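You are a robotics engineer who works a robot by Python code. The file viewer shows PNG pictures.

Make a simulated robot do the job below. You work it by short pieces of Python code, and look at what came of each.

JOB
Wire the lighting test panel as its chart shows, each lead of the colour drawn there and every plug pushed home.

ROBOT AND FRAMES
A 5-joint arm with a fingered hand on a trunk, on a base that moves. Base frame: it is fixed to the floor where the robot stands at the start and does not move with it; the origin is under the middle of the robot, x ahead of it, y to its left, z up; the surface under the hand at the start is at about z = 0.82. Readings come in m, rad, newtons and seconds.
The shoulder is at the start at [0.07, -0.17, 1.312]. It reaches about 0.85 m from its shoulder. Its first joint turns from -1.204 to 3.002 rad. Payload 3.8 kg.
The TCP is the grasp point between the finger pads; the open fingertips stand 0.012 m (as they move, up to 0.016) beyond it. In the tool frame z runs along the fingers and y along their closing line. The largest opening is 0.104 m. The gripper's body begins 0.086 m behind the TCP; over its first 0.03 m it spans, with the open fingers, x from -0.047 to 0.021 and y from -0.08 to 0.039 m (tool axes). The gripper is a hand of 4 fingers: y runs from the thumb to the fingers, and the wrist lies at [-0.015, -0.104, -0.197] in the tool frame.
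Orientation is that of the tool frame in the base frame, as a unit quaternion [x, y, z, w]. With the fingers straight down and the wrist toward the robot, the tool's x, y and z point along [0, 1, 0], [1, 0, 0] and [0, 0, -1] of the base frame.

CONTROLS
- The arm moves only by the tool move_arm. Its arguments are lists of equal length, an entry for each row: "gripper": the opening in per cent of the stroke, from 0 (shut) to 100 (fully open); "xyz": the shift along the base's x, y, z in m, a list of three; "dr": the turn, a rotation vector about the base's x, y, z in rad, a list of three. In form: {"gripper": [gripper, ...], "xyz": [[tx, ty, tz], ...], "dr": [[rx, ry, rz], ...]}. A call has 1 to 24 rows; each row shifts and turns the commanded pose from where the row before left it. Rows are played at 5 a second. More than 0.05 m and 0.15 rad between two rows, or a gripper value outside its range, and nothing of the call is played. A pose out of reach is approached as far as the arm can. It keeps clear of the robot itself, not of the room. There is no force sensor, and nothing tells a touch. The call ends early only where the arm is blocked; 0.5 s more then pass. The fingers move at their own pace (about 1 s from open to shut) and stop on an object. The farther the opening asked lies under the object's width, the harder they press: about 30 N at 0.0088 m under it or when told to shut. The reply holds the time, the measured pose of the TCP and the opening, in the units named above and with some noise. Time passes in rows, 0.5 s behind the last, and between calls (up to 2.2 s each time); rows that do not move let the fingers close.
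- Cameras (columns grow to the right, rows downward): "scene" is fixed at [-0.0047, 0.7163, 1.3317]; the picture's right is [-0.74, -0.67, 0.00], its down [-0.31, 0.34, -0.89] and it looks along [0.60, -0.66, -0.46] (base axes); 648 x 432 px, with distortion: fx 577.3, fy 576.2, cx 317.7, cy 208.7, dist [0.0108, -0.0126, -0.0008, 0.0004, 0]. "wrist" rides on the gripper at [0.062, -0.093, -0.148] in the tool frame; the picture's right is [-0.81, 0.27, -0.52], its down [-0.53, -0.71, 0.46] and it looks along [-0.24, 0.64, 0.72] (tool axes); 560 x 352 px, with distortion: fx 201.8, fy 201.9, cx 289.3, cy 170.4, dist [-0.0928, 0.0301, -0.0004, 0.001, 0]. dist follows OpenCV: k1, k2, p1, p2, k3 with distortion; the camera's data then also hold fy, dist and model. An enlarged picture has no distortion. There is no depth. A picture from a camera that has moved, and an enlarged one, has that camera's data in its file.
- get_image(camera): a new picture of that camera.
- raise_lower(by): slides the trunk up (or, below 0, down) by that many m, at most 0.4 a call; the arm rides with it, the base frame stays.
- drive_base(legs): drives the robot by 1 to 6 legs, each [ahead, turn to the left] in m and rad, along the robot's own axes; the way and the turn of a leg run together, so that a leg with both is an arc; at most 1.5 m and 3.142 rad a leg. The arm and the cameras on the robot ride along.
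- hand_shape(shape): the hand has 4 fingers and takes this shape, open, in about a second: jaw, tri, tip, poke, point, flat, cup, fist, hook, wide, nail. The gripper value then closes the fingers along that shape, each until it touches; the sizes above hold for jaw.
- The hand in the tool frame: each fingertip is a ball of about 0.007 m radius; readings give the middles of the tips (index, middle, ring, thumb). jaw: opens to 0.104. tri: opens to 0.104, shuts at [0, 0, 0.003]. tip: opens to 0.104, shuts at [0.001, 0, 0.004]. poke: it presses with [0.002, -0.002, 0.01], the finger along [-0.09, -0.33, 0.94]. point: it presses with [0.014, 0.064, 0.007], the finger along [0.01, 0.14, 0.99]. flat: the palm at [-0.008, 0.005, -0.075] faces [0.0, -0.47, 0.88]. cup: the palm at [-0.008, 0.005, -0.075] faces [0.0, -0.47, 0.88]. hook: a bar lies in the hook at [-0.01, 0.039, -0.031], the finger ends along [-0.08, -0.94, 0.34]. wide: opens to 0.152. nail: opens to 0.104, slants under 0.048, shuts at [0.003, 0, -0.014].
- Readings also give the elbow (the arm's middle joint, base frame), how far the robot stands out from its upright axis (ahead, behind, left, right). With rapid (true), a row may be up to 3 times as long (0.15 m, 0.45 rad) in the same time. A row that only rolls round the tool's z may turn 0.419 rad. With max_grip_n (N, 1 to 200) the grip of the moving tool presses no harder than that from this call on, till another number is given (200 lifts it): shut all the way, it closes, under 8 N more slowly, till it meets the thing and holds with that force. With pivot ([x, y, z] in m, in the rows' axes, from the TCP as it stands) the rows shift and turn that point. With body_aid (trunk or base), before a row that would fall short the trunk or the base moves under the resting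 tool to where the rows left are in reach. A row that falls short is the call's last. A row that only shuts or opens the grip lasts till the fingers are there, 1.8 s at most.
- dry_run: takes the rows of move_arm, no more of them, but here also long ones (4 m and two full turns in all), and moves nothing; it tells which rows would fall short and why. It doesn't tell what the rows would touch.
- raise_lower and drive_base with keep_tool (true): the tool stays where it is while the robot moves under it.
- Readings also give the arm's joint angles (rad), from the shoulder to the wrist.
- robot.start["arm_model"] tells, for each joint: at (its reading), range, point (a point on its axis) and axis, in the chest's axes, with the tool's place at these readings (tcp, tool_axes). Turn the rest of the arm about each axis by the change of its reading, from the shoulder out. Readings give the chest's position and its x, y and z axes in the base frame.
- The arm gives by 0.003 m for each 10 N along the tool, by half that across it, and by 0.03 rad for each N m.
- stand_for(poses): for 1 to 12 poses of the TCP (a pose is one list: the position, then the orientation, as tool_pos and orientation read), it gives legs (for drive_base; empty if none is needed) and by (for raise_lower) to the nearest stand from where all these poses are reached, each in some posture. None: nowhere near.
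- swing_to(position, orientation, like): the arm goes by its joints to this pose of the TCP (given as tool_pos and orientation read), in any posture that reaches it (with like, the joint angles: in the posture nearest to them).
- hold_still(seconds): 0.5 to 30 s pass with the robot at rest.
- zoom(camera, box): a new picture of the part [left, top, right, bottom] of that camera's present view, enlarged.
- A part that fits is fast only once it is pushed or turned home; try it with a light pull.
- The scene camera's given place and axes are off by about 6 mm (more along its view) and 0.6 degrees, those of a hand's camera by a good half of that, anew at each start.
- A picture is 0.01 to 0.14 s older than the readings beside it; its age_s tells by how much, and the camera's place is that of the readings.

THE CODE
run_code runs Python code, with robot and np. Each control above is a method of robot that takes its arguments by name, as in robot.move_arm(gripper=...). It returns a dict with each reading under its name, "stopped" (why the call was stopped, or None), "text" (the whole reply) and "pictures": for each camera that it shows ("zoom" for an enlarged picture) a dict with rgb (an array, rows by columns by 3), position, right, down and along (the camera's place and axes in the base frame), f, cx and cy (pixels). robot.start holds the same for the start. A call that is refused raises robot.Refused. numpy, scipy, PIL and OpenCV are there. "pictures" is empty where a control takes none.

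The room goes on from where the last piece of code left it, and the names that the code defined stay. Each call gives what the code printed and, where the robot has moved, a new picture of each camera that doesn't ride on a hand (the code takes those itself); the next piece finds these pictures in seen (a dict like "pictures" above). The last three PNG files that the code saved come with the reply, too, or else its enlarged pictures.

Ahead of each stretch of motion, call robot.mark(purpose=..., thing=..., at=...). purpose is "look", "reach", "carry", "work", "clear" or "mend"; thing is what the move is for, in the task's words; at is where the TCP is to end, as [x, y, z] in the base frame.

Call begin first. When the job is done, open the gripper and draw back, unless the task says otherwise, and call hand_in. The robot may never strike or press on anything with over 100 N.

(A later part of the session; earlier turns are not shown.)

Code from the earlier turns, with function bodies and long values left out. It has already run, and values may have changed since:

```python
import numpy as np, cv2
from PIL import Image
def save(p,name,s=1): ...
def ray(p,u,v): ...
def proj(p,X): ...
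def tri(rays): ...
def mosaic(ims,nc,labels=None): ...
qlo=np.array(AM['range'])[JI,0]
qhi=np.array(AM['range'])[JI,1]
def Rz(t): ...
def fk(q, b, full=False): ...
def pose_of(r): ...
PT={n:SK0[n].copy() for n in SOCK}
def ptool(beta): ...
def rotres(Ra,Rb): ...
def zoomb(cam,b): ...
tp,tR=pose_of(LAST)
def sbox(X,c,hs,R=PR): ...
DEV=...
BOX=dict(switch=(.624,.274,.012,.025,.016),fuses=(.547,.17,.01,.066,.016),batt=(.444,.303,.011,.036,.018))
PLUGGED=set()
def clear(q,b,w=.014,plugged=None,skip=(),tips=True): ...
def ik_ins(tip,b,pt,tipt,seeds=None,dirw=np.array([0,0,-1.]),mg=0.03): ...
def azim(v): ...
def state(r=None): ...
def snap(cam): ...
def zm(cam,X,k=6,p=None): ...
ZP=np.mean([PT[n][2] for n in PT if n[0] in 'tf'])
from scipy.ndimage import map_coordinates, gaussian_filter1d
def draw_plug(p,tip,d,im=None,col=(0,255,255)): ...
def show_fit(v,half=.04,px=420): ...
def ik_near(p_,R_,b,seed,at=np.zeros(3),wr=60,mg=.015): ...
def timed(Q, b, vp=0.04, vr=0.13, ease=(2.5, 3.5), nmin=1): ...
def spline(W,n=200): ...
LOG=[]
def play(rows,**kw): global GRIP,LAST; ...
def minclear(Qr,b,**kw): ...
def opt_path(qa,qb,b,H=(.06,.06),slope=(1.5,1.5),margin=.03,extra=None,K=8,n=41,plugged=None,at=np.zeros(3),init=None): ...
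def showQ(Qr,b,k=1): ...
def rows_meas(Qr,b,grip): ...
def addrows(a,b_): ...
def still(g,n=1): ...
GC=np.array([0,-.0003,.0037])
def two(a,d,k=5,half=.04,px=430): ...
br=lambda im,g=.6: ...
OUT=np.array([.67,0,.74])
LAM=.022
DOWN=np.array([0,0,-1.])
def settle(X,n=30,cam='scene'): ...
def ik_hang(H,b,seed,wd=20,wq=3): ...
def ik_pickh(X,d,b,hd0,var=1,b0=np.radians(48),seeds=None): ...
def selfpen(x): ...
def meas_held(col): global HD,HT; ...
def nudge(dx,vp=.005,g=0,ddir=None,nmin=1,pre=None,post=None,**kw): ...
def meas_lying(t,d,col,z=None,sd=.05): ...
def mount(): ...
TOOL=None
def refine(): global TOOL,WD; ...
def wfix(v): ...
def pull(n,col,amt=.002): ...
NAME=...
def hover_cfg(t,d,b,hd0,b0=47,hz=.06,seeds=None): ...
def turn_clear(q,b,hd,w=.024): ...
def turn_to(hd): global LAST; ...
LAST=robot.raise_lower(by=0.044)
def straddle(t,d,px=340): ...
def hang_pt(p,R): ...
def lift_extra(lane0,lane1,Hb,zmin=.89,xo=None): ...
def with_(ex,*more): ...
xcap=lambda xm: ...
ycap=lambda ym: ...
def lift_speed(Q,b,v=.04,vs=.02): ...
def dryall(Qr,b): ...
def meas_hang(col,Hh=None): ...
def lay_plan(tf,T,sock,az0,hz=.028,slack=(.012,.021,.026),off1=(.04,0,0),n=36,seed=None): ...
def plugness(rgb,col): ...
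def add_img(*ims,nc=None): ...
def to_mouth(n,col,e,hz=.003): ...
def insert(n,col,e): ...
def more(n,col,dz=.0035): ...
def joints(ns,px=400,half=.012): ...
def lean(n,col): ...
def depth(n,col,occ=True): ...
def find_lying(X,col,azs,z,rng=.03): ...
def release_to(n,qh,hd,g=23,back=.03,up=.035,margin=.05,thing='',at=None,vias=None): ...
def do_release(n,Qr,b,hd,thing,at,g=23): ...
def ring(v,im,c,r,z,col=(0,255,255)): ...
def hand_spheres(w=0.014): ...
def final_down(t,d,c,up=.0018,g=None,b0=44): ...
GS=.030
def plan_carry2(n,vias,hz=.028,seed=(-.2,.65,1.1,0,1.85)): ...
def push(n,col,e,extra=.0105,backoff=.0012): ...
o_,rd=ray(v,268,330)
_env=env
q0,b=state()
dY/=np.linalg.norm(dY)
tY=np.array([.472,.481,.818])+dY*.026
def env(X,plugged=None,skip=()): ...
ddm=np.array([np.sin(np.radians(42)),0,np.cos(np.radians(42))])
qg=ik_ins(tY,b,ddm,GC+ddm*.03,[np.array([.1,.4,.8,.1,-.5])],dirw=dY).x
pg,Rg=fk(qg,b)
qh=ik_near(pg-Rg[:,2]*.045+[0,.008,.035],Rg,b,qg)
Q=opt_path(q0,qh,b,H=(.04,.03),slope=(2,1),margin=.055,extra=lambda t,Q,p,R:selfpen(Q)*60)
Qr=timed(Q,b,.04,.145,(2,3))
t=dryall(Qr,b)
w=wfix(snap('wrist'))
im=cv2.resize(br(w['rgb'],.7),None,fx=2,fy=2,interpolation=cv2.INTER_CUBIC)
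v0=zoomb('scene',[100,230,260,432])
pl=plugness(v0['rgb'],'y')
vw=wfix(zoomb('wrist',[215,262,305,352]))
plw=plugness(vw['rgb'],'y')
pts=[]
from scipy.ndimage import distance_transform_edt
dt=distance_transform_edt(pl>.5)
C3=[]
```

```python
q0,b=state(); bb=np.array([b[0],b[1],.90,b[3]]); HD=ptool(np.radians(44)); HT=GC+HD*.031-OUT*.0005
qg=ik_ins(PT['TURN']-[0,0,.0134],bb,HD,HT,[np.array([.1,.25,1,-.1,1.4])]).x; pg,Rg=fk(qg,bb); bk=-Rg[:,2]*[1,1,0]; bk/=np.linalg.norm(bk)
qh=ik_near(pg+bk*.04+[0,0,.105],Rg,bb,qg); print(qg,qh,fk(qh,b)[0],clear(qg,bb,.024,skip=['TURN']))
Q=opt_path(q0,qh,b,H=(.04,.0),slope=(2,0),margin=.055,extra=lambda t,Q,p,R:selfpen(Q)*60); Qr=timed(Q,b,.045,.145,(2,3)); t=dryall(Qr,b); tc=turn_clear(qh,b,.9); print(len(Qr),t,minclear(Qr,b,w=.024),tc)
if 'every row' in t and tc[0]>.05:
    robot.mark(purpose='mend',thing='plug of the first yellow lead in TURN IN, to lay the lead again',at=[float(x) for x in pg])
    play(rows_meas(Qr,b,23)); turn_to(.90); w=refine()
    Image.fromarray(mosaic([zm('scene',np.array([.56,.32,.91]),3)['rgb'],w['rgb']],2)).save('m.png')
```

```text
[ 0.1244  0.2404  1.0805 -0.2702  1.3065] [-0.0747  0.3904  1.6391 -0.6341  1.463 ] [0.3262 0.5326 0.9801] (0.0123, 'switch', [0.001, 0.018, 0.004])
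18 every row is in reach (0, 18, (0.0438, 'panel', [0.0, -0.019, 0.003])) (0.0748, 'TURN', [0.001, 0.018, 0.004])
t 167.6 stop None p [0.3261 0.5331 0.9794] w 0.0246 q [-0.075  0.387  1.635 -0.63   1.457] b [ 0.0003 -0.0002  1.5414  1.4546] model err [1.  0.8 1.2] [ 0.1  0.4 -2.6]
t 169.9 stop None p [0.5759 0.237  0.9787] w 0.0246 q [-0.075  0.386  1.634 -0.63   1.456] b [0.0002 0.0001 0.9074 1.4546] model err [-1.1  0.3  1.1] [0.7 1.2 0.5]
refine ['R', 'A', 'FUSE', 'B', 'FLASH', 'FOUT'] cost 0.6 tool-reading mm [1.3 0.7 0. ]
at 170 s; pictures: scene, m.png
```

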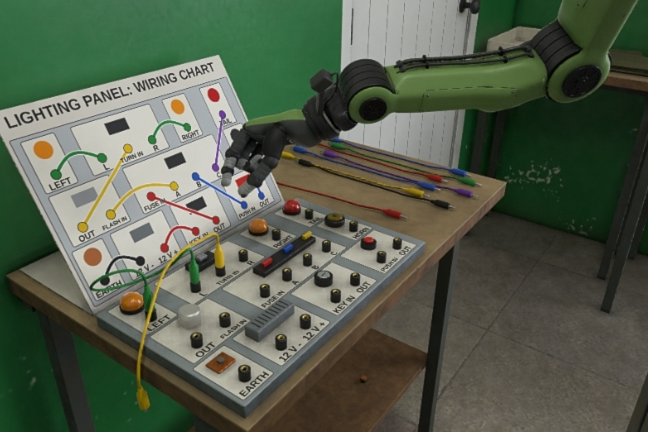

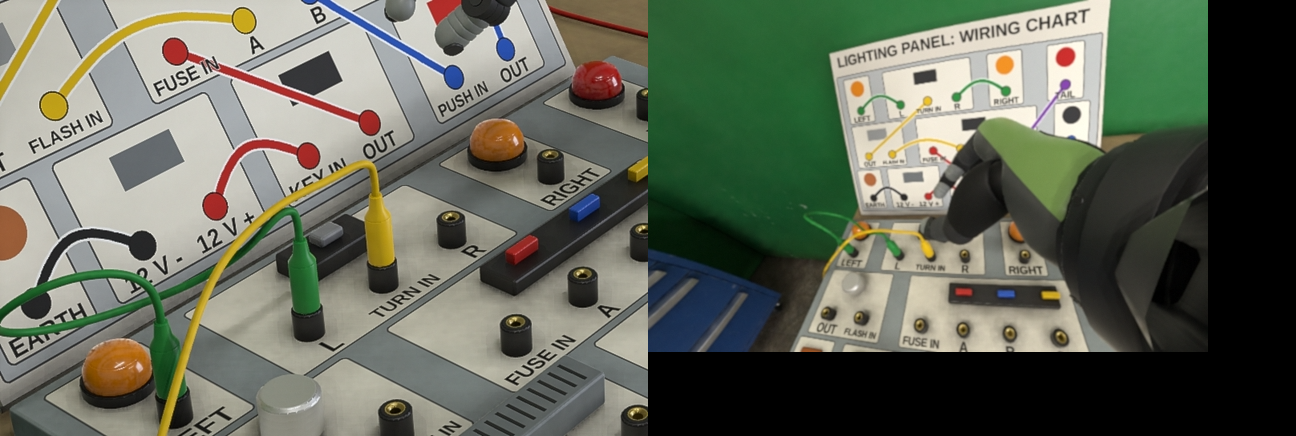

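```python
import inspect
from PIL import Image
Image.fromarray(seen['scene']['rgb']).save('m.png')
```

```text
save (p, name, s=1)
camR (p)
ray (p, u, v)
proj (p, X)
onz (p, u, v, z)
tri (rays)
zoom_at (cam, X, p=None, k=6)
crop (p, X, r=60, s=2)
mosaic (ims, nc, labels=None)
rod (a, t)
Rz (t)
fkc (q, full=False)
fk (q, b, full=False)
ext (p, a, b, z)
fkc_batch (Q)
f (x)
g (x)
gold_center (p, X, rad_m=0.012, dbg=None)
camvec (p, uv)
blob (p, uv, dbg=None, r=200)
topview (p, z, x0=0.33, x1=1.0, y0=-0.42, y1=0.52, s=1400)
pose_of (r)
h (a)
cam_apply (pos, R, d)
bundle (sp=0.0004, sr=0.002, verbose=True)
fix (p, cam)
ptool (beta)
grasp_R (d, beta, psi=0)
ik (resf, seeds, extra_lo=(), extra_hi=(), mg=0.03)
rotres (Ra, Rb)
ik_pick (X, d, b, b0=np.float64(0.8203047484373349), seeds=None, hfree=True, w=1)
zoomb (cam, b)
scene_tiles (box, k=3)
topview2 (T, z, x0, x1, y0, y1, s)
ontoolx (p, uv, x)
chain (pts, rs, step=0.007)
hand_spheres (w=0.014)
sbox (X, c, hs, R=array([[ 0.9941, -0.1089,  0.    ],
       [ 0.1089,  0.9941,  0.    ],
       [ 0.    ,  0.    ,  1.    ]]))
scyl (X, c, r, z1)
env (X, plugged=None, skip=())
clear (q, b, w=0.014, plugged=None, skip=(), tips=True)
azim (v)
ik_pick2 (X, d, b, b0=np.float64(0.8203047484373349))
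state (r=None)
brief (r)
chart_pts ()
occluded (w, X, r=None, wd=None)
wrist_view (skip=(), charts=True, show=True)
snap (cam)
zm (cam, X, k=6, p=None)
rings (tip, d, prof=None, n=48)
draw_plug (p, tip, d, im=None, col=(0, 255, 255))
around (p, im, X, half=0.042, px=420)
dense (pr, ds=0.0005)
frame (d)
mverts (pr, n=64)
outline (p, tip, F, prs)
plugness (rgb, col)
edges (p, tip, F, col, rng_m, cache)
fit_plug (views, tip, d, col, prior=None, rngs=(0.005, 0.003, 0.002, 0.001, 0.001))
show_fit (v, half=0.04, px=420)
flat (z)
ik_grasp (X, d, b, b0=np.float64(0.8203047484373349), seed=None, mg=0.02, wb=0.12, wp=0.02)
ik_near (p_, R_, b, seed, at=array([0., 0., 0.]), wr=60, mg=0.015)
timed (Q, b, vp=0.04, vr=0.13, ease=(2.5, 3.5), nmin=1)
spline (W, n=200)
rows_of (Qr, b, grip)
chunks (rows)
play (rows, **kw)
minclear (Qr, b, **kw)
ik_pos (p_, qref, b, at=array([0., 0., 0.]), ydir=None, wy=3, seed=None, mg=0.03, wq=array([1., 1., 1., 1., 1.]))
cart_path (Pw, Qw, b, n=60, at=array([0., 0., 0.]), mg=0.03)
fkw (Q, b)
opt_path (qa, qb, b, H=(0.06, 0.06), slope=(1.5, 1.5), margin=0.03, extra=None, K=8, n=41, plugged=None, at=array([0., 0., 0.]), init=None)
showQ (Qr, b, k=1)
draw_tips (v, im, r=None)
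off_px (v, X, dxy, half=0.014, px=300)
refit (n)
rows_meas (Qr, b, grip)
line (qa, qb, b, n=30, at=array([0.0005, 0.    , 0.0035]))
addrows (a, b_)
still (g, n=1)
tipsw (r=None)
two (a, d, k=5, half=0.04, px=430)
br (im, g=0.6)
occ_spheres (r=None)
hand_views (tipt, dt, k=6)
mid_prior (r=None, sy=0.0005, sd=0.06)
lane (t, Q, p, R)
hang_pt (p, R)
carry_extra (zmin=0.89)
settle (X, n=30, cam='scene')
coarse (V, X0, d, col, rng=(0.03, 0.03, 0.02), step=0.003)
meas_free (X0, col, d=array([ 0.,  0., -1.]), rng=(0.03, 0.03, 0.02), k=(4, 4), sd=0.1)
meas_held (col)
shift_hang (dx, n=5, g=0)
grasp_Rv (d, beta, psi, var)
ik_pick3 (X, d, b, var=1, b0=np.float64(0.8377580409572782), seeds=None, wh=0.15, wt=0.5)
plug_clear (X, d, plugged=None)
hang2 (p, R)
ik_hang (H, b, seed, wd=20, wq=3)
carry_extra2 (zmin, Ha, Hb)
ik_pickh (X, d, b, hd0, var=1, b0=np.float64(0.8377580409572782), seeds=None)
dvec (az)
plan_shift (dx, n=6, wd=30)
lay_path (T, tip_end, az0, slack=(0.013, 0.023, 0.02), n=40)
dry (Qr, b)
selfpen (x)
arc_path (T, tip_end, rmid, n=30)
mark_pt (v, im, X, c=(255, 0, 255))
go_tip (tip, vp=0.012, g=0, ease=(1.2, 2), nmin=1, **kw)
check (n, col, px=400, half=0.04)
add_mount ()
nudge (dx, vp=0.005, g=0, ddir=None, nmin=1, pre=None, post=None, **kw)
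depth (n, col, occ=True)
meas_lying (t, d, col, z=None, sd=0.05)
plan_descend (t, d, up=0.002, b0=47, hs=0.02, w=0.024)
straddle (t, d, px=340)
pinch_lift (t, d, c, col, lift=0.035, dz=-0.0006, lat=array([0., 0., 0.]))
via_extra (vias, wt=25, zmin=None)
mount ()
see_sockets (w, maxn=7, skip=())
refine ()
wfix (v)
push (n, col, e, extra=0.0105, backoff=0.0012)
pull (n, col, amt=0.002)
hover_cfg (t, d, b, hd0, b0=47, hz=0.06, seeds=None)
turn_clear (q, b, hd, w=0.024)
turn_to (hd)
lift_extra (lane0, lane1, Hb, zmin=0.89, xo=None)
ex (t, Q, p, R)
with_ (ex, *more)
xcap (xm)
ycap (ym)
lift_speed (Q, b, v=0.04, vs=0.02)
dryall (Qr, b)
short (t, Q, p, R)
ex2 (t, Q, p, R)
meas_hang (col, Hh=None)
lay_plan (tf, T, sock, az0, hz=0.028, slack=(0.012, 0.021, 0.026), off1=(0.04, 0, 0), n=36, seed=None)
add_img (*ims, nc=None)
to_mouth (n, col, e, hz=0.003)
insert (n, col, e)
more (n, col, dz=0.0035)
joints (ns, px=400, half=0.012)
lean (n, col)
find_lying (X, col, azs, z, rng=0.03)
release_to (n, qh, hd, g=23, back=0.03, up=0.035, margin=0.05, thing='', at=None, vias=None)
do_release (n, Qr, b, hd, thing, at, g=23)
ring (v, im, c, r, z, col=(0, 255, 255))
final_down (t, d, c, up=0.0018, g=None, b0=44)
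plan_carry2 (n, vias, hz=0.028, seed=(-0.2, 0.65, 1.1, 0, 1.85))
_env (X, plugged=None, skip=())
at 170 s; pictures: m.png
```

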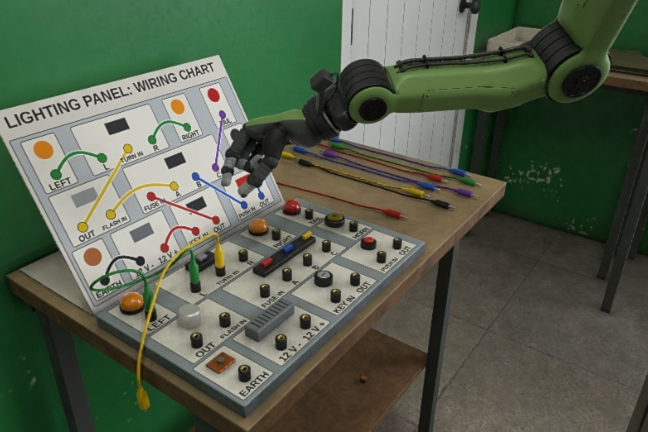

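```python
Image.fromarray(seen['scene']['rgb'][:20,:20]).save('m.png')
```

```text
at 170 s; pictures: m.png
```

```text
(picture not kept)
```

```python
Image.fromarray(seen['scene']['rgb'][:20,:20]).save('m.png')
```

```text
at 170 s; pictures: m.png
```

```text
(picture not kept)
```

```python
print(GC,OUT,HD,HT,GS,NAME)
Image.fromarray(seen['scene']['rgb'][:20,:20]).save('m.png')
```

```text
[ 0.     -0.0003  0.0037] [0.67 0.   0.74] [-0.6947  0.      0.7193] [-0.0219 -0.0003  0.0256] 0.03 {'LEFT': 'LEFT', 'L': 'L', 'TURN': 'TURN IN', 'R': 'R', 'RIGHT': 'RIGHT', 'TAIL': 'TAIL', 'HORN': 'HORN', 'C': 'C', 'B': 'B', 'A': 'A', 'FUSE': 'FUSE IN', 'FLASH': 'FLASH IN', 'FOUT': 'OUT of the flasher', 'EARTH': 'EARTH', 'VM': '12 V -', 'VP': '12 V +', 'KIN': 'KEY IN', 'KOUT': 'OUT of the key', 'PIN': 'PUSH IN', 'POUT': 'OUT of the push button'}
at 170 s; pictures: m.png
```

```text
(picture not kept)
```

```python
Image.fromarray(seen['scene']['rgb'][:20,:20]).save('m.png')
```

```text
at 170 s; pictures: m.png
```

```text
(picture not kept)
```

```python
Image.fromarray(seen['scene']['rgb'][:20,:20]).save('m.png')
```

```text
at 170 s; pictures: m.png
```

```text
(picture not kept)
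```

```python
q0,b=state(); w=refine(); print(HD,HT)
o=ik_ins(PT['TURN']-[0,0,.0134],b,HD,HT,[qg]); qg=o.x; print(o.cost,qg,clear(qg,b,.024,skip=['TURN']))
pg,Rg=fk(qg,b); print(pg,azim(Rg[:,2]),Rg[:,1])
# approach from behind/above the plug, along the fingers
qa=ik_ins(PT['TURN']-[0,0,.0134]-np.r_[Rg[:2,2]/np.linalg.norm(Rg[:2,2])*.022,0]+[0,0,.012],b,HD,HT,[qg]).x
Q=spline([q0,qa,qg]); Qr=timed(Q,b,[.03,.03,.02,.01],.12,(1.5,2)); showQ(Qr,b); print(minclear(Qr,b,w=.024,skip=['TURN']),dryall(Qr,b))
for q in Qr[-6:]: print(clear(q,b,.024))
V=[zm('scene',PT['TURN']+[0,0,.03],3),zm('wrist',PT['TURN']+[0,0,.03],3)]
Image.fromarray(mosaic([v['rgb'] for v in V],2)).save('m.png')
```

```text
refine ['R', 'A', 'FUSE', 'B', 'FLASH', 'FOUT'] cost 0.5 tool-reading mm [ 1.2  0.7 -0. ]
[-0.6947  0.      0.7193] [-0.0219 -0.0003  0.0256]
1.388805209309867e-24 [ 0.118   0.2483  1.085  -0.2699  1.3165] (0.0123, 'switch', [0.001, 0.018, 0.004])
[0.5822 0.2717 0.8751] 87.4287306009848 [ 0.999  -0.0449  0.    ]
[[ 0.577  0.237  0.978 -0.075  0.386  1.634 -0.63   1.456]
 [ 0.578  0.236  0.969 -0.07   0.379  1.599 -0.601  1.452]
 [ 0.58   0.235  0.942 -0.052  0.358  1.492 -0.515  1.437]
 [ 0.58   0.236  0.917 -0.025  0.333  1.379 -0.43   1.416]
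 [ 0.581  0.242  0.897  0.011  0.307  1.275 -0.362  1.39 ]
 [ 0.581  0.252  0.885  0.053  0.282  1.191 -0.316  1.361]
 [ 0.582  0.263  0.879  0.089  0.263  1.13  -0.289  1.336]
 [ 0.582  0.27   0.876  0.111  0.252  1.095 -0.274  1.321]
 [ 0.582  0.272  0.875  0.118  0.248  1.085 -0.27   1.317]]
(8, 9, (0.0123, 'switch', [0.001, 0.018, 0.004])) every row is in reach
(0.0287, 'TURN', [0.0, -0.019, 0.003])
(0.0193, 'TURN', [0.0, -0.019, 0.003])
(0.0113, 'TURN', [0.0, -0.019, 0.003])
(0.0049, 'TURN', [0.0, -0.019, 0.003])
(0.0031, 'TURN', [0.0, -0.019, 0.003])
(0.0031, 'TURN', [0.0, -0.019, 0.003])
at 170 s; pictures: scene, m.png
```

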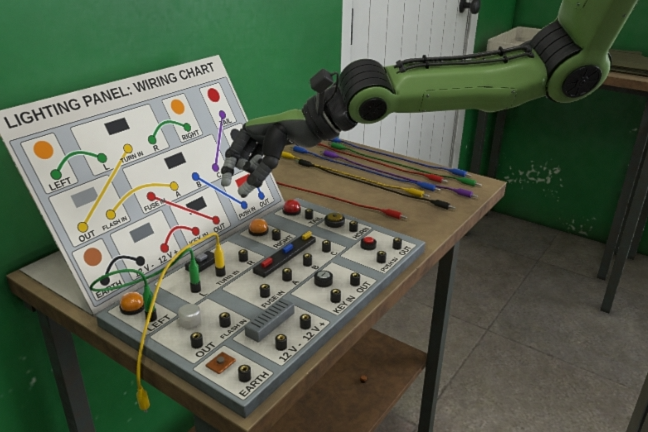

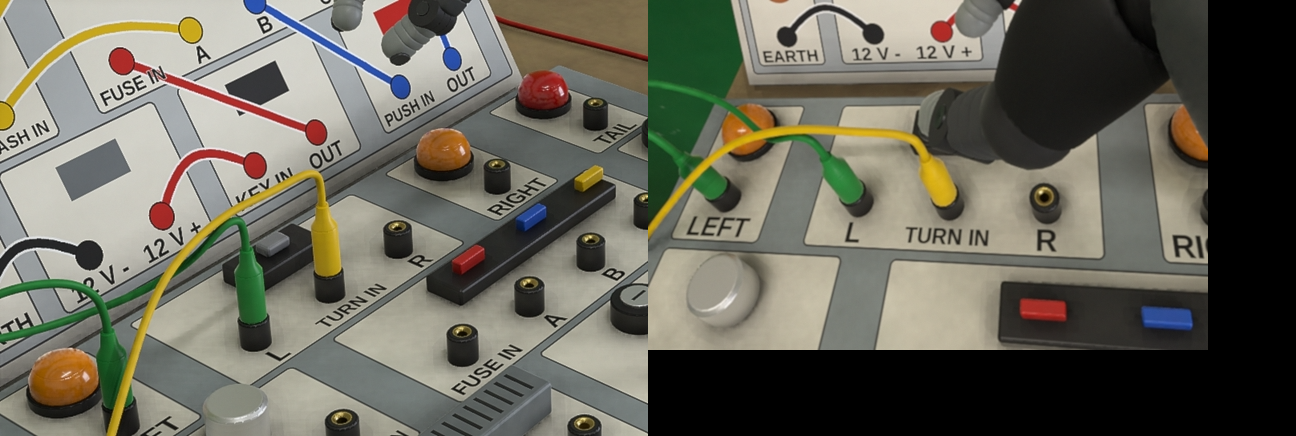

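```python
robot.mark(purpose='mend',thing='yellow plug in TURN IN, to lift the lead whose other plug hangs over the table edge',at=[float(x) for x in pg])
play(rows_meas(Qr,b,23))
t=PT['TURN']-[0,0,.0134]; refine(); p,R=TOOL; T_=np.array([p+R@np.array(LAST['fingertips'][i]) for i in (0,3)]); c=T_.mean(0)-(t+[0,0,.031]); print('centre',(c*1000).round(1),T_,LAST['width'],'dir',R@HD)
V=two(t,DOWN)
```

```text
t 171.9 stop None p [0.5826 0.2722 0.8743] w 0.0246 q [ 0.122  0.248  1.079 -0.265  1.318] b [ 0.0003 -0.0003  0.9081  1.4546] model err [-0.5 -0.5 -1.1] [-1.7 -1.   0.4]
refine ['FUSE', 'A', 'FLASH', 'FOUT'] cost 1.0 tool-reading mm [0.5 0.2 1. ]
centre [1.  1.1 0.2] [[0.6029 0.2746 0.8729]
 [0.563  0.2751 0.8725]] 0.0246 dir [ 0.0006  0.0016 -1.    ]
at 172 s; pictures: scene, m.png
```

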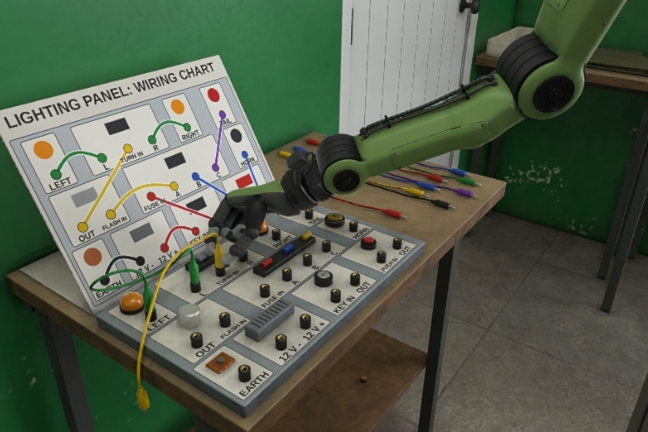

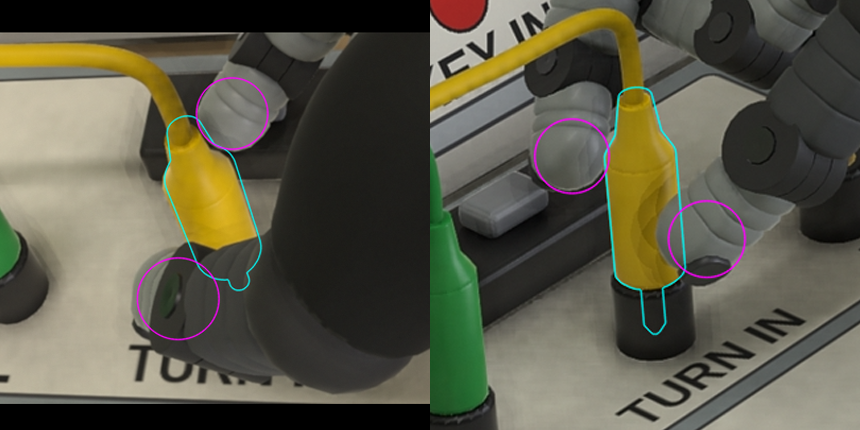

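```python
play(addrows(dict(gripper=[23.],xyz=[[-.0006,0,0]],dr=[[0.,0,0]]),still(0)),max_grip_n=20); print(LAST['fingertips'])
z0=LAST['tool_pos'][2]
nudge(np.array([0,0,.009]),vp=.004); v,dp=depth('TURN','y'); print('hand rose',LAST['tool_pos'][2]-z0,LAST['fingertips'][0],LAST['fingertips'][3]); Image.fromarray(show_fit(v,.04,420)).save('m.png')
```

```text
t 174.1 stop None p [0.5828 0.2719 0.8744] w 0.0086 q [ 0.122  0.248  1.075 -0.265  1.318] b [ 0.0005 -0.0002  0.9082  1.4546] model err [-0.2  0.1  0.7] [ 1.3 -0.9  2.3]
[[0.0011, 0.0083, 0.0024], [-0.0075, -0.0033, -0.0558], [-0.0255, -0.0056, -0.0641], [-0.0001, -0.0132, 0.0015]]
t 176.0 stop None p [0.5822 0.271  0.8835] w 0.0079 q [ 0.103  0.257  1.133 -0.302  1.326] b [ 0.0002 -0.0003  0.9081  1.4547] model err [-1.   0.9 -0.2] [ 2.9  0.9 -2.7]
TURN depth mm 4.44 lean [0.014 0.026] [(58, 0.06, [0.0, -0.0])]
hand rose 0.009099999999999997 [0.0026, 0.0079, 0.0038] [-0.0001, -0.0132, 0.0015]
at 176 s; pictures: scene, m.png
```

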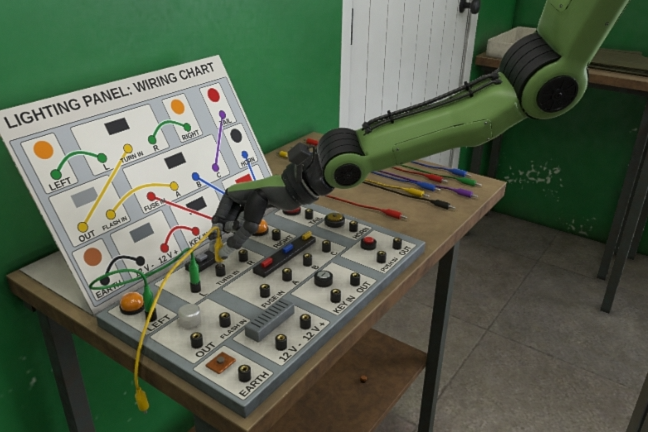

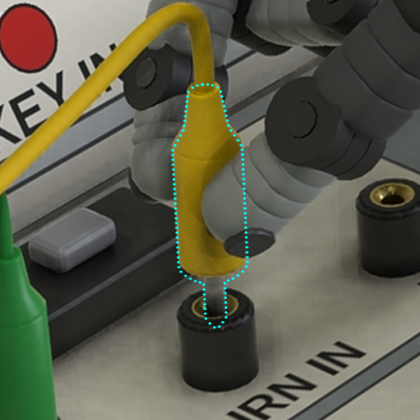

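```python
PLUGGED.discard('TURN'); V=meas_held('y'); ims=[show_fit(x,.04,380) for x in V]
v=zm('scene',np.array([.53,.43,.84]),2.2); ims.append(v['rgb']); Image.fromarray(mosaic(ims[:2],2)).save('m.png'); add_img(v['rgb'])
print(qlo,qhi,LAM)
```

```text
refine ['FUSE', 'A', 'FLASH', 'FOUT'] cost 0.7 tool-reading mm [0.7 0.1 0.8]
held [-0.021  -0.0014  0.0247] [-0.6796  0.0161  0.7334] beta 42.8 out -1.3 s 31.4 y 0.7 [(90, 0.07, [-0.5, 0.0]), (55, 0.08, [0.1, -0.1])]
[-1.1519 -0.4014  0.0349 -2.0071 -3.002 ] [2.9671 2.5656 2.5133 2.0071 3.002 ] 0.022
at 176 s; pictures: m.png
```

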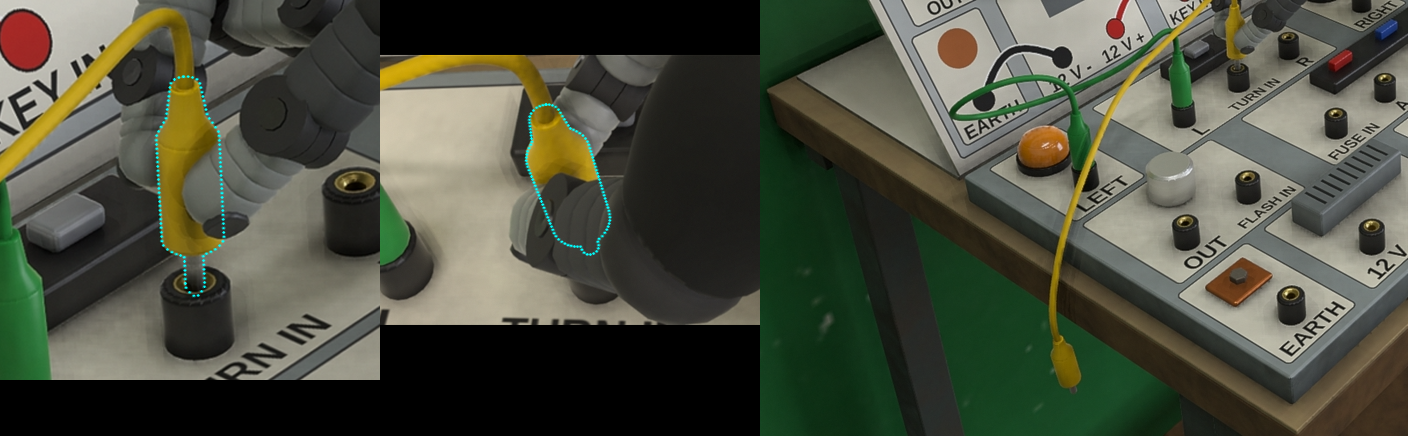

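```python
q0,b=state(); p0,R0_=fk(q0,b)
qu=ik_ins(p0+R0_@HT+[0,0,.022],b,HD,HT,[q0]).x
for H1 in ([.515,.40,.885],[.52,.43,.885]):
  for sd in (qu,np.array([-.5,1.2,1.7,0,1.8]),np.array([0,1.2,1.5,0,1.8])):
    o=ik_hang(np.array(H1),b,sd,wd=10,wq=1); p,R=fk(o.x,b); print(H1,round(o.cost,1),o.x.round(2),p,(R@HD).round(2),R[:,1].round(2),hang_pt(p,R))
print(DEV,BOX)
```

```text
[0.515, 0.4, 0.885] 0.6 [ 0.3   0.16  1.9  -1.26  1.2 ] [0.5443 0.3642 1.1508] [ 0.01  0.01 -1.  ] [ 1.    0.   -0.01] [0.515 0.4   0.885]
[0.515, 0.4, 0.885] 1.9 [ 0.29  0.16  1.9  -1.25  1.21] [0.5446 0.3646 1.1511] [ 0.01  0.02 -1.  ] [ 1.    0.   -0.01] [0.515 0.4   0.885]
[0.515, 0.4, 0.885] 1.6 [ 0.29  0.16  1.9  -1.25  1.21] [0.5446 0.3646 1.151 ] [ 0.01  0.02 -1.  ] [ 1.    0.   -0.01] [0.515 0.4   0.885]
[0.52, 0.43, 0.885] 0.5 [ 0.37  0.12  1.79 -1.22  1.15] [0.5505 0.3952 1.1508] [ 0.01  0.01 -1.  ] [ 1.    0.04 -0.01] [0.52  0.43  0.885]
[0.52, 0.43, 0.885] 1.9 [ 0.37  0.12  1.79 -1.21  1.16] [0.5507 0.3956 1.1511] [ 0.01  0.02 -1.  ] [ 1.    0.04 -0.01] [0.52  0.43  0.885]
[0.52, 0.43, 0.885] 1.7 [ 0.37  0.12  1.79 -1.21  1.16] [0.5507 0.3955 1.151 ] [ 0.01  0.02 -1.  ] [ 1.    0.04 -0.01] [0.52  0.43  0.885]
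{'lampL': (0.611, 0.405, 0.018, 0.026), 'lampR': (0.639, 0.145, 0.018, 0.026), 'lampT': (0.649, 0.055, 0.018, 0.026), 'can': (0.527, 0.371, 0.014, 0.02), 'horn': (0.564, 0.035, 0.018, 0.016), 'key': (0.458, 0.1825, 0.014, 0.0125), 'button': (0.472, 0.057, 0.013, 0.017), 'plate': (0.435, 0.395, 0.018, 0.007), 'key2': (0.458, 0.1825, 0.009, 0.0142)} {'switch': (0.624, 0.274, 0.012, 0.025, 0.016), 'fuses': (0.547, 0.17, 0.01, 0.066, 0.016), 'batt': (0.444, 0.303, 0.011, 0.036, 0.018)}
at 176 s; pictures: none, as the robot has not moved
```

```python
qH1=ik_hang(np.array([.515,.41,.885]),b,qu,wd=10,wq=1).x
for Hb in ([.45,.082,.875],[.45,.052,.875]):
  for sd in (qH1,np.array([-.8,1.48,1.65,.65,2.1]),np.array([-.4,.8,2.1,-.6,1.6])):
    o=ik_hang(np.array(Hb),b,sd,wd=10,wq=1); p,R=fk(o.x,b); print(Hb,round(o.cost,1),o.x.round(2),p,(R@HD).round(2),R[:,1].round(2),selfpen(o.x))
for hd in (.6,.3,0):
    bb=b.copy(); bb[2]=hd
    o=ik_hang(np.array([.45,.082,.875]),bb,qH1,wd=10,wq=.5); p,R=fk(o.x,bb); print(hd,round(o.cost,1),o.x.round(2),p,(R@HD).round(2),R[:,1].round(2),selfpen(o.x))
```

```text
[0.45, 0.082, 0.875] 524.5 [ 0.08  0.48  2.48 -1.98 -0.97] [0.517  0.1002 1.186 ] [ 1.   -0.06  0.06] [ 0.1   0.85 -0.52] 0.0
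[0.45, 0.082, 0.875] 0.1 [-0.81  1.78  1.68  0.72  2.01] [0.4931 0.0988 1.1405] [-0.  0. -1.] [ 0.29  0.96 -0.01] 0.0
[0.45, 0.082, 0.875] 1.6 [-0.8   1.76  1.68  0.72  2.  ] [0.493  0.0995 1.1409] [-0.    0.02 -1.  ] [ 0.3   0.96 -0.  ] 0.0
[0.45, 0.052, 0.875] 831.0 [ 0.01  0.57  2.48 -1.98 -0.92] [0.5236 0.0707 1.1801] [ 0.99 -0.09  0.09] [ 0.14  0.8  -0.58] 0.0
[0.45, 0.052, 0.875] 0.1 [-0.86  1.82  1.61  0.88  1.91] [0.4902 0.0749 1.1406] [-0.  0. -1.] [ 0.15  0.99 -0.01] 0.0
[0.45, 0.052, 0.875] 1897.9 [-0.79  1.9   2.48 -1.01  0.51] [0.523  0.1039 1.1614] [0.96 0.27 0.06] [-0.21  0.91 -0.36] 0.0
0.6 89.3 [ 0.17  0.24  2.48 -1.92 -0.1 ] [0.4936 0.0463 1.179 ] [ 0.57 -0.66 -0.49] [0.79 0.61 0.06] 0.0
0.3 2.5 [-0.25 -0.16  2.38 -1.    0.85] [0.4754 0.0428 1.1464] [ 0.18  0.08 -0.98] [ 0.91 -0.41  0.12] 0.04920807213535311
0 255.5 [ 0.32 -0.37  2.05 -1.98  0.21] [0.4679 0.0165 1.1476] [-0.24 -0.3  -0.92] [ 0.96  0.04 -0.28] 0.24142999999999998
at 176 s; pictures: none, as the robot has not moved
```

```python
qm=ik_ins(p0+R0_@HT+[-.02,.03,.11],b,HD,HT,[qu]).x
Q=spline([q0,qu,qm,qH1],240); Qr=timed(Q,b,[.008,.03,.035,.03,.02,.016,.016],.12,(1.5,3)); showQ(Qr,b,2); t=dryall(Qr,b); print(t,minclear(Qr,b))
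if 'every row' in t:
    robot.mark(purpose='mend',thing='yellow lead, lifted so that its hanging plug comes back over the panel',at=[float(x) for x in fk(qH1,b)[0]])
    play(rows_meas(Qr,b,0)); print(LAST['fingertips'][0],LAST['fingertips'][3])
    Hh=hang_pt(*pose_of(LAST)); print(Hh,settle(Hh+[0,0,.03]))
    v=zm('scene',Hh+[0,0,.13],1.5); Image.fromarray(v['rgb']).save('m.png')
```

```text
[[ 0.583  0.27   0.884  0.103  0.257  1.133 -0.302  1.326]
 [ 0.584  0.27   0.899  0.088  0.267  1.225 -0.403  1.341]
 [ 0.575  0.283  0.951  0.06   0.271  1.464 -0.634  1.349]
 [ 0.561  0.308  1.009  0.079  0.246  1.65  -0.817  1.315]
 [ 0.555  0.33   1.053  0.133  0.218  1.744 -0.953  1.278]
 [ 0.552  0.346  1.086  0.19   0.195  1.795 -1.056  1.246]
 [ 0.549  0.36   1.115  0.246  0.173  1.831 -1.144  1.217]
 [ 0.546  0.371  1.141  0.299  0.153  1.86  -1.224  1.191]
 [ 0.545  0.375  1.151  0.319  0.145  1.87  -1.253  1.181]]
every row is in reach (0, 17, (0.0191, 'TURN', [0.0, -0.014, 0.003]))
t 180.5 stop None p [0.5449 0.3749 1.1499] w 0.0 q [ 0.323  0.147  1.868 -1.257  1.18 ] b [ 0.0004 -0.0003  0.9082  1.4546] model err [-1.3  0.3 -1.5] [0.  1.4 2.1]
[0.0022, 0.0036, 0.0044] [-0.0022, -0.007, 0.0037]
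[0.5152 0.4104 0.8842] 2
at 181 s; pictures: scene, m.png
```

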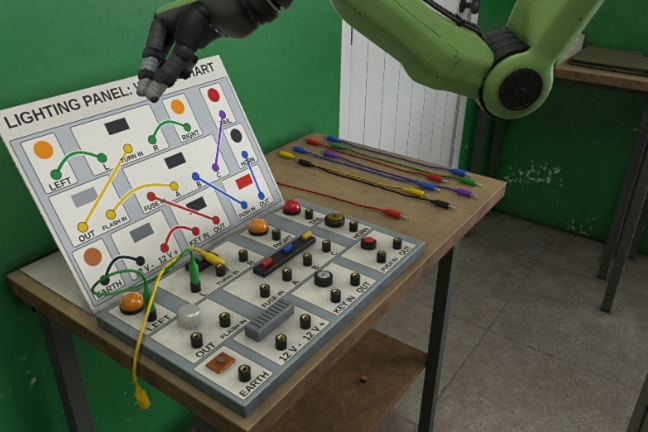

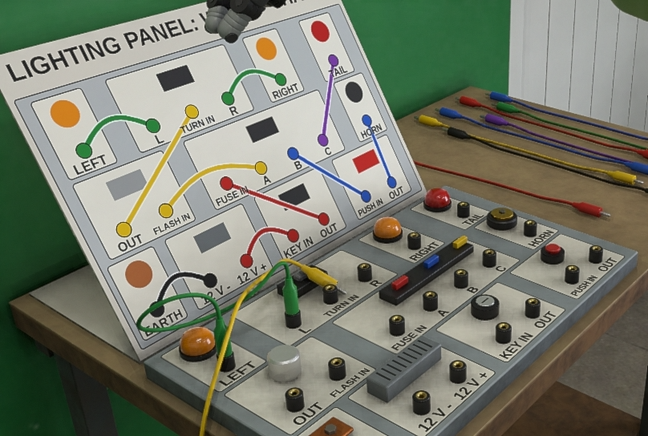

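```python
V=[zm('scene',PT['TURN']+[0,.025,.015],6),zm('scene',np.array([.53,.44,.82]),4),zm('wrist',PT['TURN']+[0,.025,.015],6),zm('wrist',np.array([.53,.42,.84]),3)]
Image.fromarray(mosaic([v['rgb'] for v in V],2)).save('m.png'); print(LAST['text'][:1500])
```

```text
time_s: 180.5
tool_pos: [0.5449, 0.3749, 1.1499]
orientation: [0.652, 0.663, 0.255, -0.266]
width: 0.0
shape: tip
fingertips: [[0.0022, 0.0036, 0.0044], [-0.0093, -0.0037, -0.0491], [-0.0254, -0.0072, -0.0577], [-0.0022, -0.007, 0.0037]]
joint angles: [0.323, 0.147, 0.0, 1.868, 0.0, -1.257, 1.18]
elbow: [0.2972, 0.0264, 1.1459]
joints allow a turn about the tool's z of: [0.0, 0.0]
trunk travel left (down, up): [-0.907, 0.033]
robot x, y, heading: [-0.0004, 0.001, 0.911]
stands out: [0.648, 0.272, 0.309, 0.309]
chest position: [0.0004, -0.0003, 1.4546]
chest axes: [[0.6152, 0.7884, -0.0001], [-0.7884, 0.6152, 0.0002], [0.0002, -0.0001, 1.0]]
at 181 s; pictures: m.png
```

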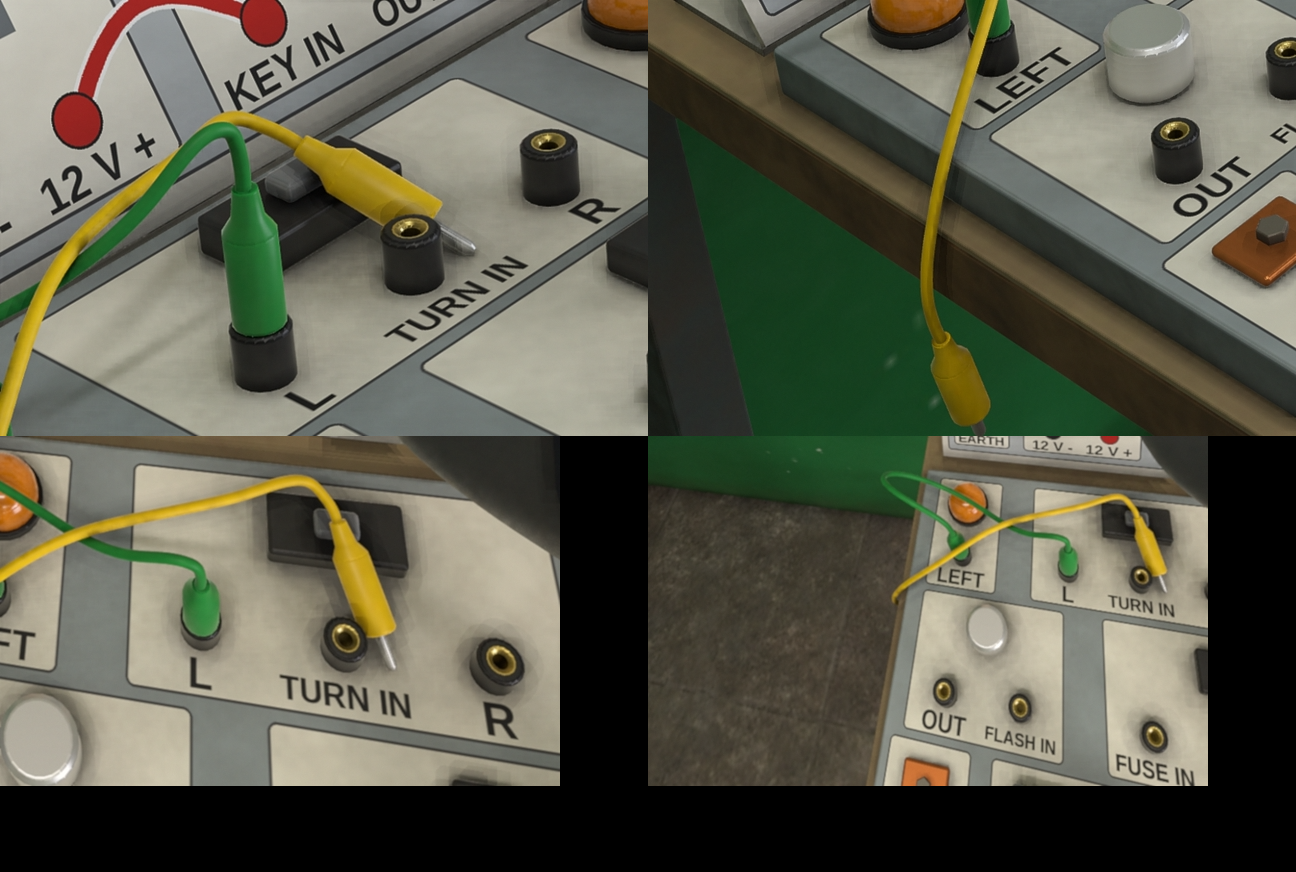

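```python
for r in LOG:
    ft=np.array(r['fingertips']); i,t_=ft[0],ft[3]
    if r['width']<.02: print('%6.1f'%r['time_s'],r['shape'],np.array(r['tool_pos']).round(3),'w %.4f'%r['width'],(i*1000).round(1),(t_*1000).round(1),'gap %.1f'%(np.linalg.norm(i-t_)*1000),'dOUT %.1f'%((i-t_)@OUT*1000))
Image.fromarray(seen['scene']['rgb'][:20,:20]).save('m.png')
```

```text
12.1 tip [ 0.507 -0.123  0.831] w 0.0032 [ 0.4 12.3  6.4] [  0.5 -11.8   3.1] gap 24.3 dOUT 2.4
  13.8 tip [ 0.511 -0.118  0.866] w 0.0020 [ 0.7 11.8  5.1] [ -0.4 -11.2   3. ] gap 23.1 dOUT 2.3
  18.0 tip [ 0.658 -0.159  1.21 ] w 0.0019 [ 1.2 10.   5.4] [  0.7 -11.2   2.8] gap 21.4 dOUT 2.3
  29.9 tip [0.567 0.348 1.173] w 0.0019 [ 1.2 10.   5.4] [  0.7 -11.2   2.8] gap 21.4 dOUT 2.3
  35.1 tip [0.588 0.365 1.132] w 0.0020 [ 0.4 10.6  5.1] [ -0.3 -11.5   2.3] gap 22.3 dOUT 2.5
  39.5 tip [0.592 0.366 1.126] w 0.0024 [ 0.4 10.6  5.1] [ -0.3 -11.5   2.3] gap 22.3 dOUT 2.5
  41.3 tip [0.593 0.361 1.108] w 0.0023 [ 0.4 10.6  5.1] [ -0.3 -11.5   2.3] gap 22.3 dOUT 2.5
  42.7 tip [0.594 0.363 1.121] w 0.0023 [ 0.4 10.6  5.1] [ -0.3 -11.5   2.3] gap 22.3 dOUT 2.5
  43.7 tip [0.594 0.363 1.115] w 0.0023 [ 0.4 10.6  5.1] [ -0.3 -11.5   2.3] gap 22.3 dOUT 2.5
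  47.4 tip [0.442 0.227 1.171] w 0.0030 [ 0.8 10.1  5.2] [  1.2 -12.3   3.4] gap 22.5 dOUT 1.1
  62.2 tip [0.466 0.053 1.114] w 0.0030 [ 0.8 10.1  5.2] [  1.2 -12.3   3.4] gap 22.5 dOUT 1.1
  65.1 tip [0.476 0.082 1.069] w 0.0030 [ 0.8 10.1  5.2] [  1.2 -12.3   3.4] gap 22.5 dOUT 1.1
  69.6 tip [0.577 0.318 0.92 ] w 0.0024 [ 0.8 10.1  5.2] [  0.8 -11.4   3.6] gap 21.6 dOUT 1.2
  71.0 tip [0.575 0.317 0.895] w 0.0024 [ 0.8 10.1  5.2] [  0.8 -11.4   3.6] gap 21.6 dOUT 1.2
  72.6 tip [0.574 0.318 0.885] w 0.0027 [4.1 9.3 5.2] [  2.2 -10.8   2.5] gap 20.4 dOUT 3.3
  73.7 tip [0.576 0.317 0.88 ] w 0.0028 [ 0.6 10.8  5.1] [  0.4 -11.2   2.9] gap 22.1 dOUT 1.8
  74.8 tip [0.576 0.317 0.876] w 0.0028 [ 0.6 10.8  5.1] [  2.  -11.1   3. ] gap 22.0 dOUT 0.6
  76.6 tip [0.576 0.317 0.876] w 0.0028 [ 0.6 10.8  5.1] [  1.3 -11.2   3. ] gap 22.1 dOUT 1.1
  77.7 tip [0.574 0.318 0.876] w 0.0024 [ 0.6 10.8  5.1] [  0.6 -11.3   2.9] gap 22.2 dOUT 1.6
  90.4 tip [0.469 0.135 0.852] w 0.0052 [-0.2 13.3  6.1] [ -1.4 -13.8   2.9] gap 27.3 dOUT 3.2
  92.0 tip [0.472 0.144 0.884] w 0.0047 [0.9 9.8 4.2] [ -1.  -12.1   2.7] gap 22.0 dOUT 2.4
  96.0 tip [0.57  0.399 0.916] w 0.0040 [0.9 9.8 4.2] [ -0.2 -12.5   3.4] gap 22.3 dOUT 1.3
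  97.7 tip [0.57  0.398 0.887] w 0.0040 [0.9 9.8 4.2] [ -0.2 -12.5   3.4] gap 22.3 dOUT 1.3
  99.4 tip [0.571 0.4   0.869] w 0.0034 [1.1 9.5 5.2] [  0.9 -11.9   3.1] gap 21.5 dOUT 1.7
 100.3 tip [0.569 0.399 0.87 ] w 0.0026 [1.1 9.5 5.2] [  0.  -11.8   2.7] gap 21.5 dOUT 2.6
 113.1 tip [ 0.46  -0.05   0.831] w 0.0001 [ 1.3 11.1  6.8] [  0.5 -13.2   4. ] gap 24.5 dOUT 2.6
 114.7 tip [ 0.465 -0.053  0.866] w 0.0029 [1.2 9.  4.8] [  0.9 -13.3   3.1] gap 22.4 dOUT 1.5
 118.3 tip [ 0.623 -0.081  1.2  ] w 0.0039 [ 1.8 10.   6. ] [  0.7 -12.2   2.6] gap 22.5 dOUT 3.3
 126.1 tip [0.499 0.095 1.139] w 0.0044 [1.3 9.4 3.7] [  0.7 -12.2   2.6] gap 21.6 dOUT 1.2
 135.0 tip [0.584 0.27  0.916] w 0.0038 [ 2.8 10.6  5.3] [  0.  -12.    2.7] gap 22.9 dOUT 3.8
 137.0 tip [0.582 0.269 0.89 ] w 0.0033 [ 2.8 10.6  5.3] [  2.2 -12.7   2.7] gap 23.5 dOUT 2.3
 138.8 tip [0.582 0.269 0.872] w 0.0029 [1.1 8.1 4.8] [  3.3 -11.3   2.9] gap 19.6 dOUT -0.1
 139.9 tip [0.582 0.269 0.871] w 0.0029 [1.1 8.1 4.8] [  3.3 -11.3   2.9] gap 19.6 dOUT -0.1
 140.9 tip [0.582 0.268 0.871] w 0.0029 [1.1 8.1 4.8] [  3.3 -11.3   2.9] gap 19.6 dOUT -0.1
 141.9 tip [0.579 0.27  0.873] w 0.0026 [1.1 8.1 4.8] [  0.7 -11.    2.9] gap 19.2 dOUT 1.7
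 151.4 tip [0.471 0.153 0.87 ] w 0.0150 [ 1.4 14.3  4.2] [  0.  -18.1   3. ] gap 32.5 dOUT 1.8
 152.7 tip [0.472 0.152 0.854] w 0.0150 [ 1.4 14.3  4.2] [  0.  -18.1   3. ] gap 32.5 dOUT 1.8
 154.0 tip [0.472 0.152 0.854] w 0.0073 [ 1.8 11.3  4. ] [  0.3 -10.3   2.2] gap 21.7 dOUT 2.3
 155.3 tip [0.476 0.152 0.889] w 0.0071 [ 1.8 11.3  4. ] [  0.3 -10.3   2.2] gap 21.7 dOUT 2.3
 159.5 tip [0.483 0.387 0.91 ] w 0.0000 [2.3 4.8 4.4] [-0.9 -3.3  2.2] gap 9.0 dOUT 3.8
 174.1 tip [0.583 0.272 0.874] w 0.0086 [1.1 8.3 2.4] [ -0.1 -13.2   1.5] gap 21.6 dOUT 1.5
 176.0 tip [0.582 0.271 0.884] w 0.0079 [2.6 7.9 3.8] [ -0.1 -13.2   1.5] gap 21.4 dOUT 3.5
 180.5 tip [0.545 0.375 1.15 ] w 0.0000 [2.2 3.6 4.4] [-2.2 -7.   3.7] gap 11.5 dOUT 3.5
at 181 s; pictures: m.png
```

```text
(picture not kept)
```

```python
w=refine()
Vs=zm('scene',PT['TURN']+[0,.025,.015],6); Vw=wfix(zm('wrist',PT['TURN']+[0,.025,.015],6))
def tri2(a,b_): 
    return tri([(Vs['position'],ray(Vs,*a)),(Vw['position'],ray(Vw,*b_))])
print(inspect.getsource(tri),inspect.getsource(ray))
tp=tri2((474,250),(393,668-436)); tl=tri2((301,147),(338,522-436)); print(tp,tl)
```

```text
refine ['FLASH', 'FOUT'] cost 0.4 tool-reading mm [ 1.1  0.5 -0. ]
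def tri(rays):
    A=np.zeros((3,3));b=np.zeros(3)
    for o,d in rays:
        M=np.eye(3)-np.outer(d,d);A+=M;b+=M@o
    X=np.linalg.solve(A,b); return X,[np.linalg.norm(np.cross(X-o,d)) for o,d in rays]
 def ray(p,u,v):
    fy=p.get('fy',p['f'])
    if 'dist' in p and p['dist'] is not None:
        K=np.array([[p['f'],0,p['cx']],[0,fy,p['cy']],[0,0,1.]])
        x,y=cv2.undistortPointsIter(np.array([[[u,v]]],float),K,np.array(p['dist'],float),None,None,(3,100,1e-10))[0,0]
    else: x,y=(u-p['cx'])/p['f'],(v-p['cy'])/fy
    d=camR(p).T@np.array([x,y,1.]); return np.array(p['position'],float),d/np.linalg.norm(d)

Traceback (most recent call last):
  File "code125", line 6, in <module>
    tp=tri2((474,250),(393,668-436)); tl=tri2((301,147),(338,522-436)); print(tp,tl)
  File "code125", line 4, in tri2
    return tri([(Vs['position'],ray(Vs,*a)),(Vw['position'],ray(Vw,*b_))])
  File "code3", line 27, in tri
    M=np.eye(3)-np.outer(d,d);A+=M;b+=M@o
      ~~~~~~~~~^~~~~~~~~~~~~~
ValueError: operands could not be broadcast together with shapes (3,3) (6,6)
at 181 s; pictures: 808_zoom.png, 809_zoom.png, 811_zoom.png
```

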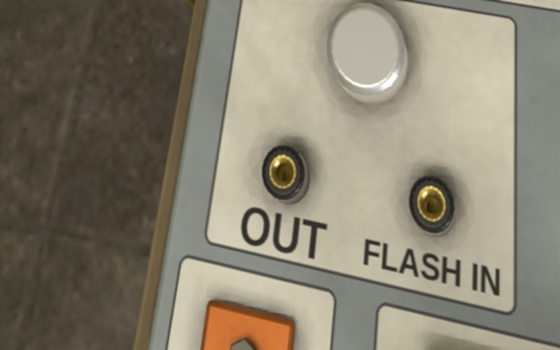

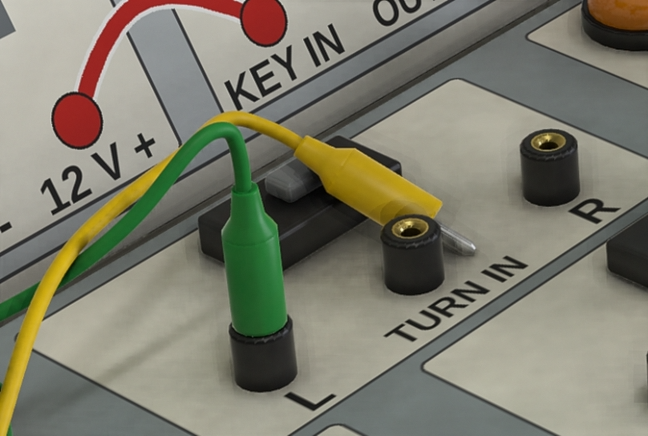

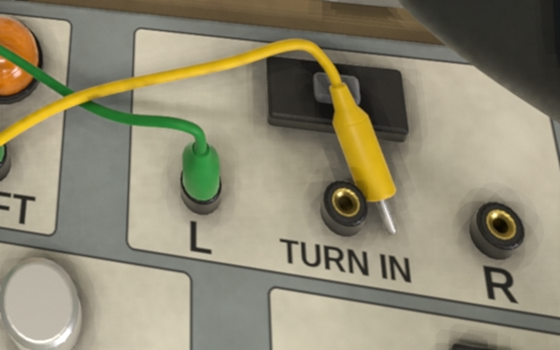

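```python
tri2=lambda a,b_: tri([ray(Vs,*a),ray(Vw,*b_)])
tp=tri2((476,252),(393,233)); tl=tri2((301,147),(338,86)); print(tp,tl)
d=tp[0]-tl[0]; print(np.linalg.norm(d)); d/=np.linalg.norm(d); t,d=meas_lying(tp[0],d,'y'); print(t,d,t-d*.03,PT['TURN'])
for nm,(a,b_) in dict(blkFR=((401,163),(408,127)),blkFL=((225,243),(268,110)),lever=((275,185),(316,92))).items(): print(nm,tri2(a,b_))
q0,b=state()
for var in (1,):
  for b0 in (42,48,55):
    for z in (b[3],b[3]-.06):
        bb=b.copy(); bb[3]=z
        o=ik_pickh(t-d*.029,d,bb,.9,b0=np.radians(b0),seeds=[np.r_[.3,.6,.7,-1.8,1.5,hd,np.radians(b0),0] for hd in (.7,1.1,1.5)]); bb[2]=o.x[5]; print(b0,z,round(o.cost,1),o.x[:6].round(2),np.degrees(o.x[6:]).round(1),clear(o.x[:5],bb,.02),clear(o.x[:5],bb,.02,tips=False,skip=['TURN','switch','panel']))
```

```text
(array([0.5791, 0.2566, 0.8406]), [np.float64(0.00034304175295946137), np.float64(0.00034304175295955916)]) (array([0.6175, 0.2786, 0.8654]), [np.float64(3.146456814651136e-05), np.float64(3.1464568146470167e-05)])
0.050772497142636853
lying [0.5801 0.2577 0.8417] az -163.0 el -19.0 moved [1.  1.1 1.1] [(107, 0.07, [-0.0, -0.0]), (0, 0.0, [0.0, 0.0])]
[0.5801 0.2577 0.8417] [-0.9044 -0.2758 -0.3254] [0.6072 0.2659 0.8515] [0.582  0.2737 0.8549]
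blkFR (array([0.6134, 0.2523, 0.8502]), [np.float64(0.0006765996900898897), np.float64(0.0006765996900900818)])
blkFL (array([0.6101, 0.3046, 0.8522]), [np.float64(0.0035121762283959693), np.float64(0.003512176228395911)])
lever (array([0.6171, 0.2864, 0.8578]), [np.float64(0.0011344000451625764), np.float64(0.0011344000451624565)])
42 1.4546 39.2 [ 0.71  0.55  0.09 -1.2   2.15  1.38] [68.8 -8.1] (-0.0058, 'switch', [0.001, 0.016, 0.004]) (0.0199, 'R', [0.003, 0.024, -0.011])
42 1.3945999999999998 12.1 [ 0.77  0.64  0.09 -1.46  2.06  1.44] [61.2 -1.7] (-0.0065, 'switch', [0.001, 0.016, 0.004]) (0.0208, 'L', [0.0, -0.032, -0.049])
48 1.4546 30.4 [ 0.71  0.55  0.09 -1.2   2.15  1.38] [68.8 -8.1] (-0.0058, 'switch', [0.001, 0.016, 0.004]) (0.0199, 'R', [0.003, 0.024, -0.011])
48 1.3945999999999998 6.0 [ 0.77  0.64  0.09 -1.46  2.07  1.45] [61.5 -1.2] (-0.0065, 'switch', [0.001, 0.016, 0.004]) (0.0204, 'L', [0.0, -0.032, -0.049])
55 1.4546 22.8 [ 0.71  0.55  0.09 -1.2   2.15  1.38] [68.8 -8.1] (-0.0058, 'switch', [0.001, 0.016, 0.004]) (0.0199, 'R', [0.003, 0.024, -0.011])
55 1.3945999999999998 1.6 [ 0.76  0.65  0.09 -1.46  2.08  1.46] [61.9 -0.6] (-0.0066, 'switch', [0.001, 0.016, 0.004]) (0.0198, 'L', [0.0, -0.032, -0.049])
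at 181 s; pictures: m.png
```

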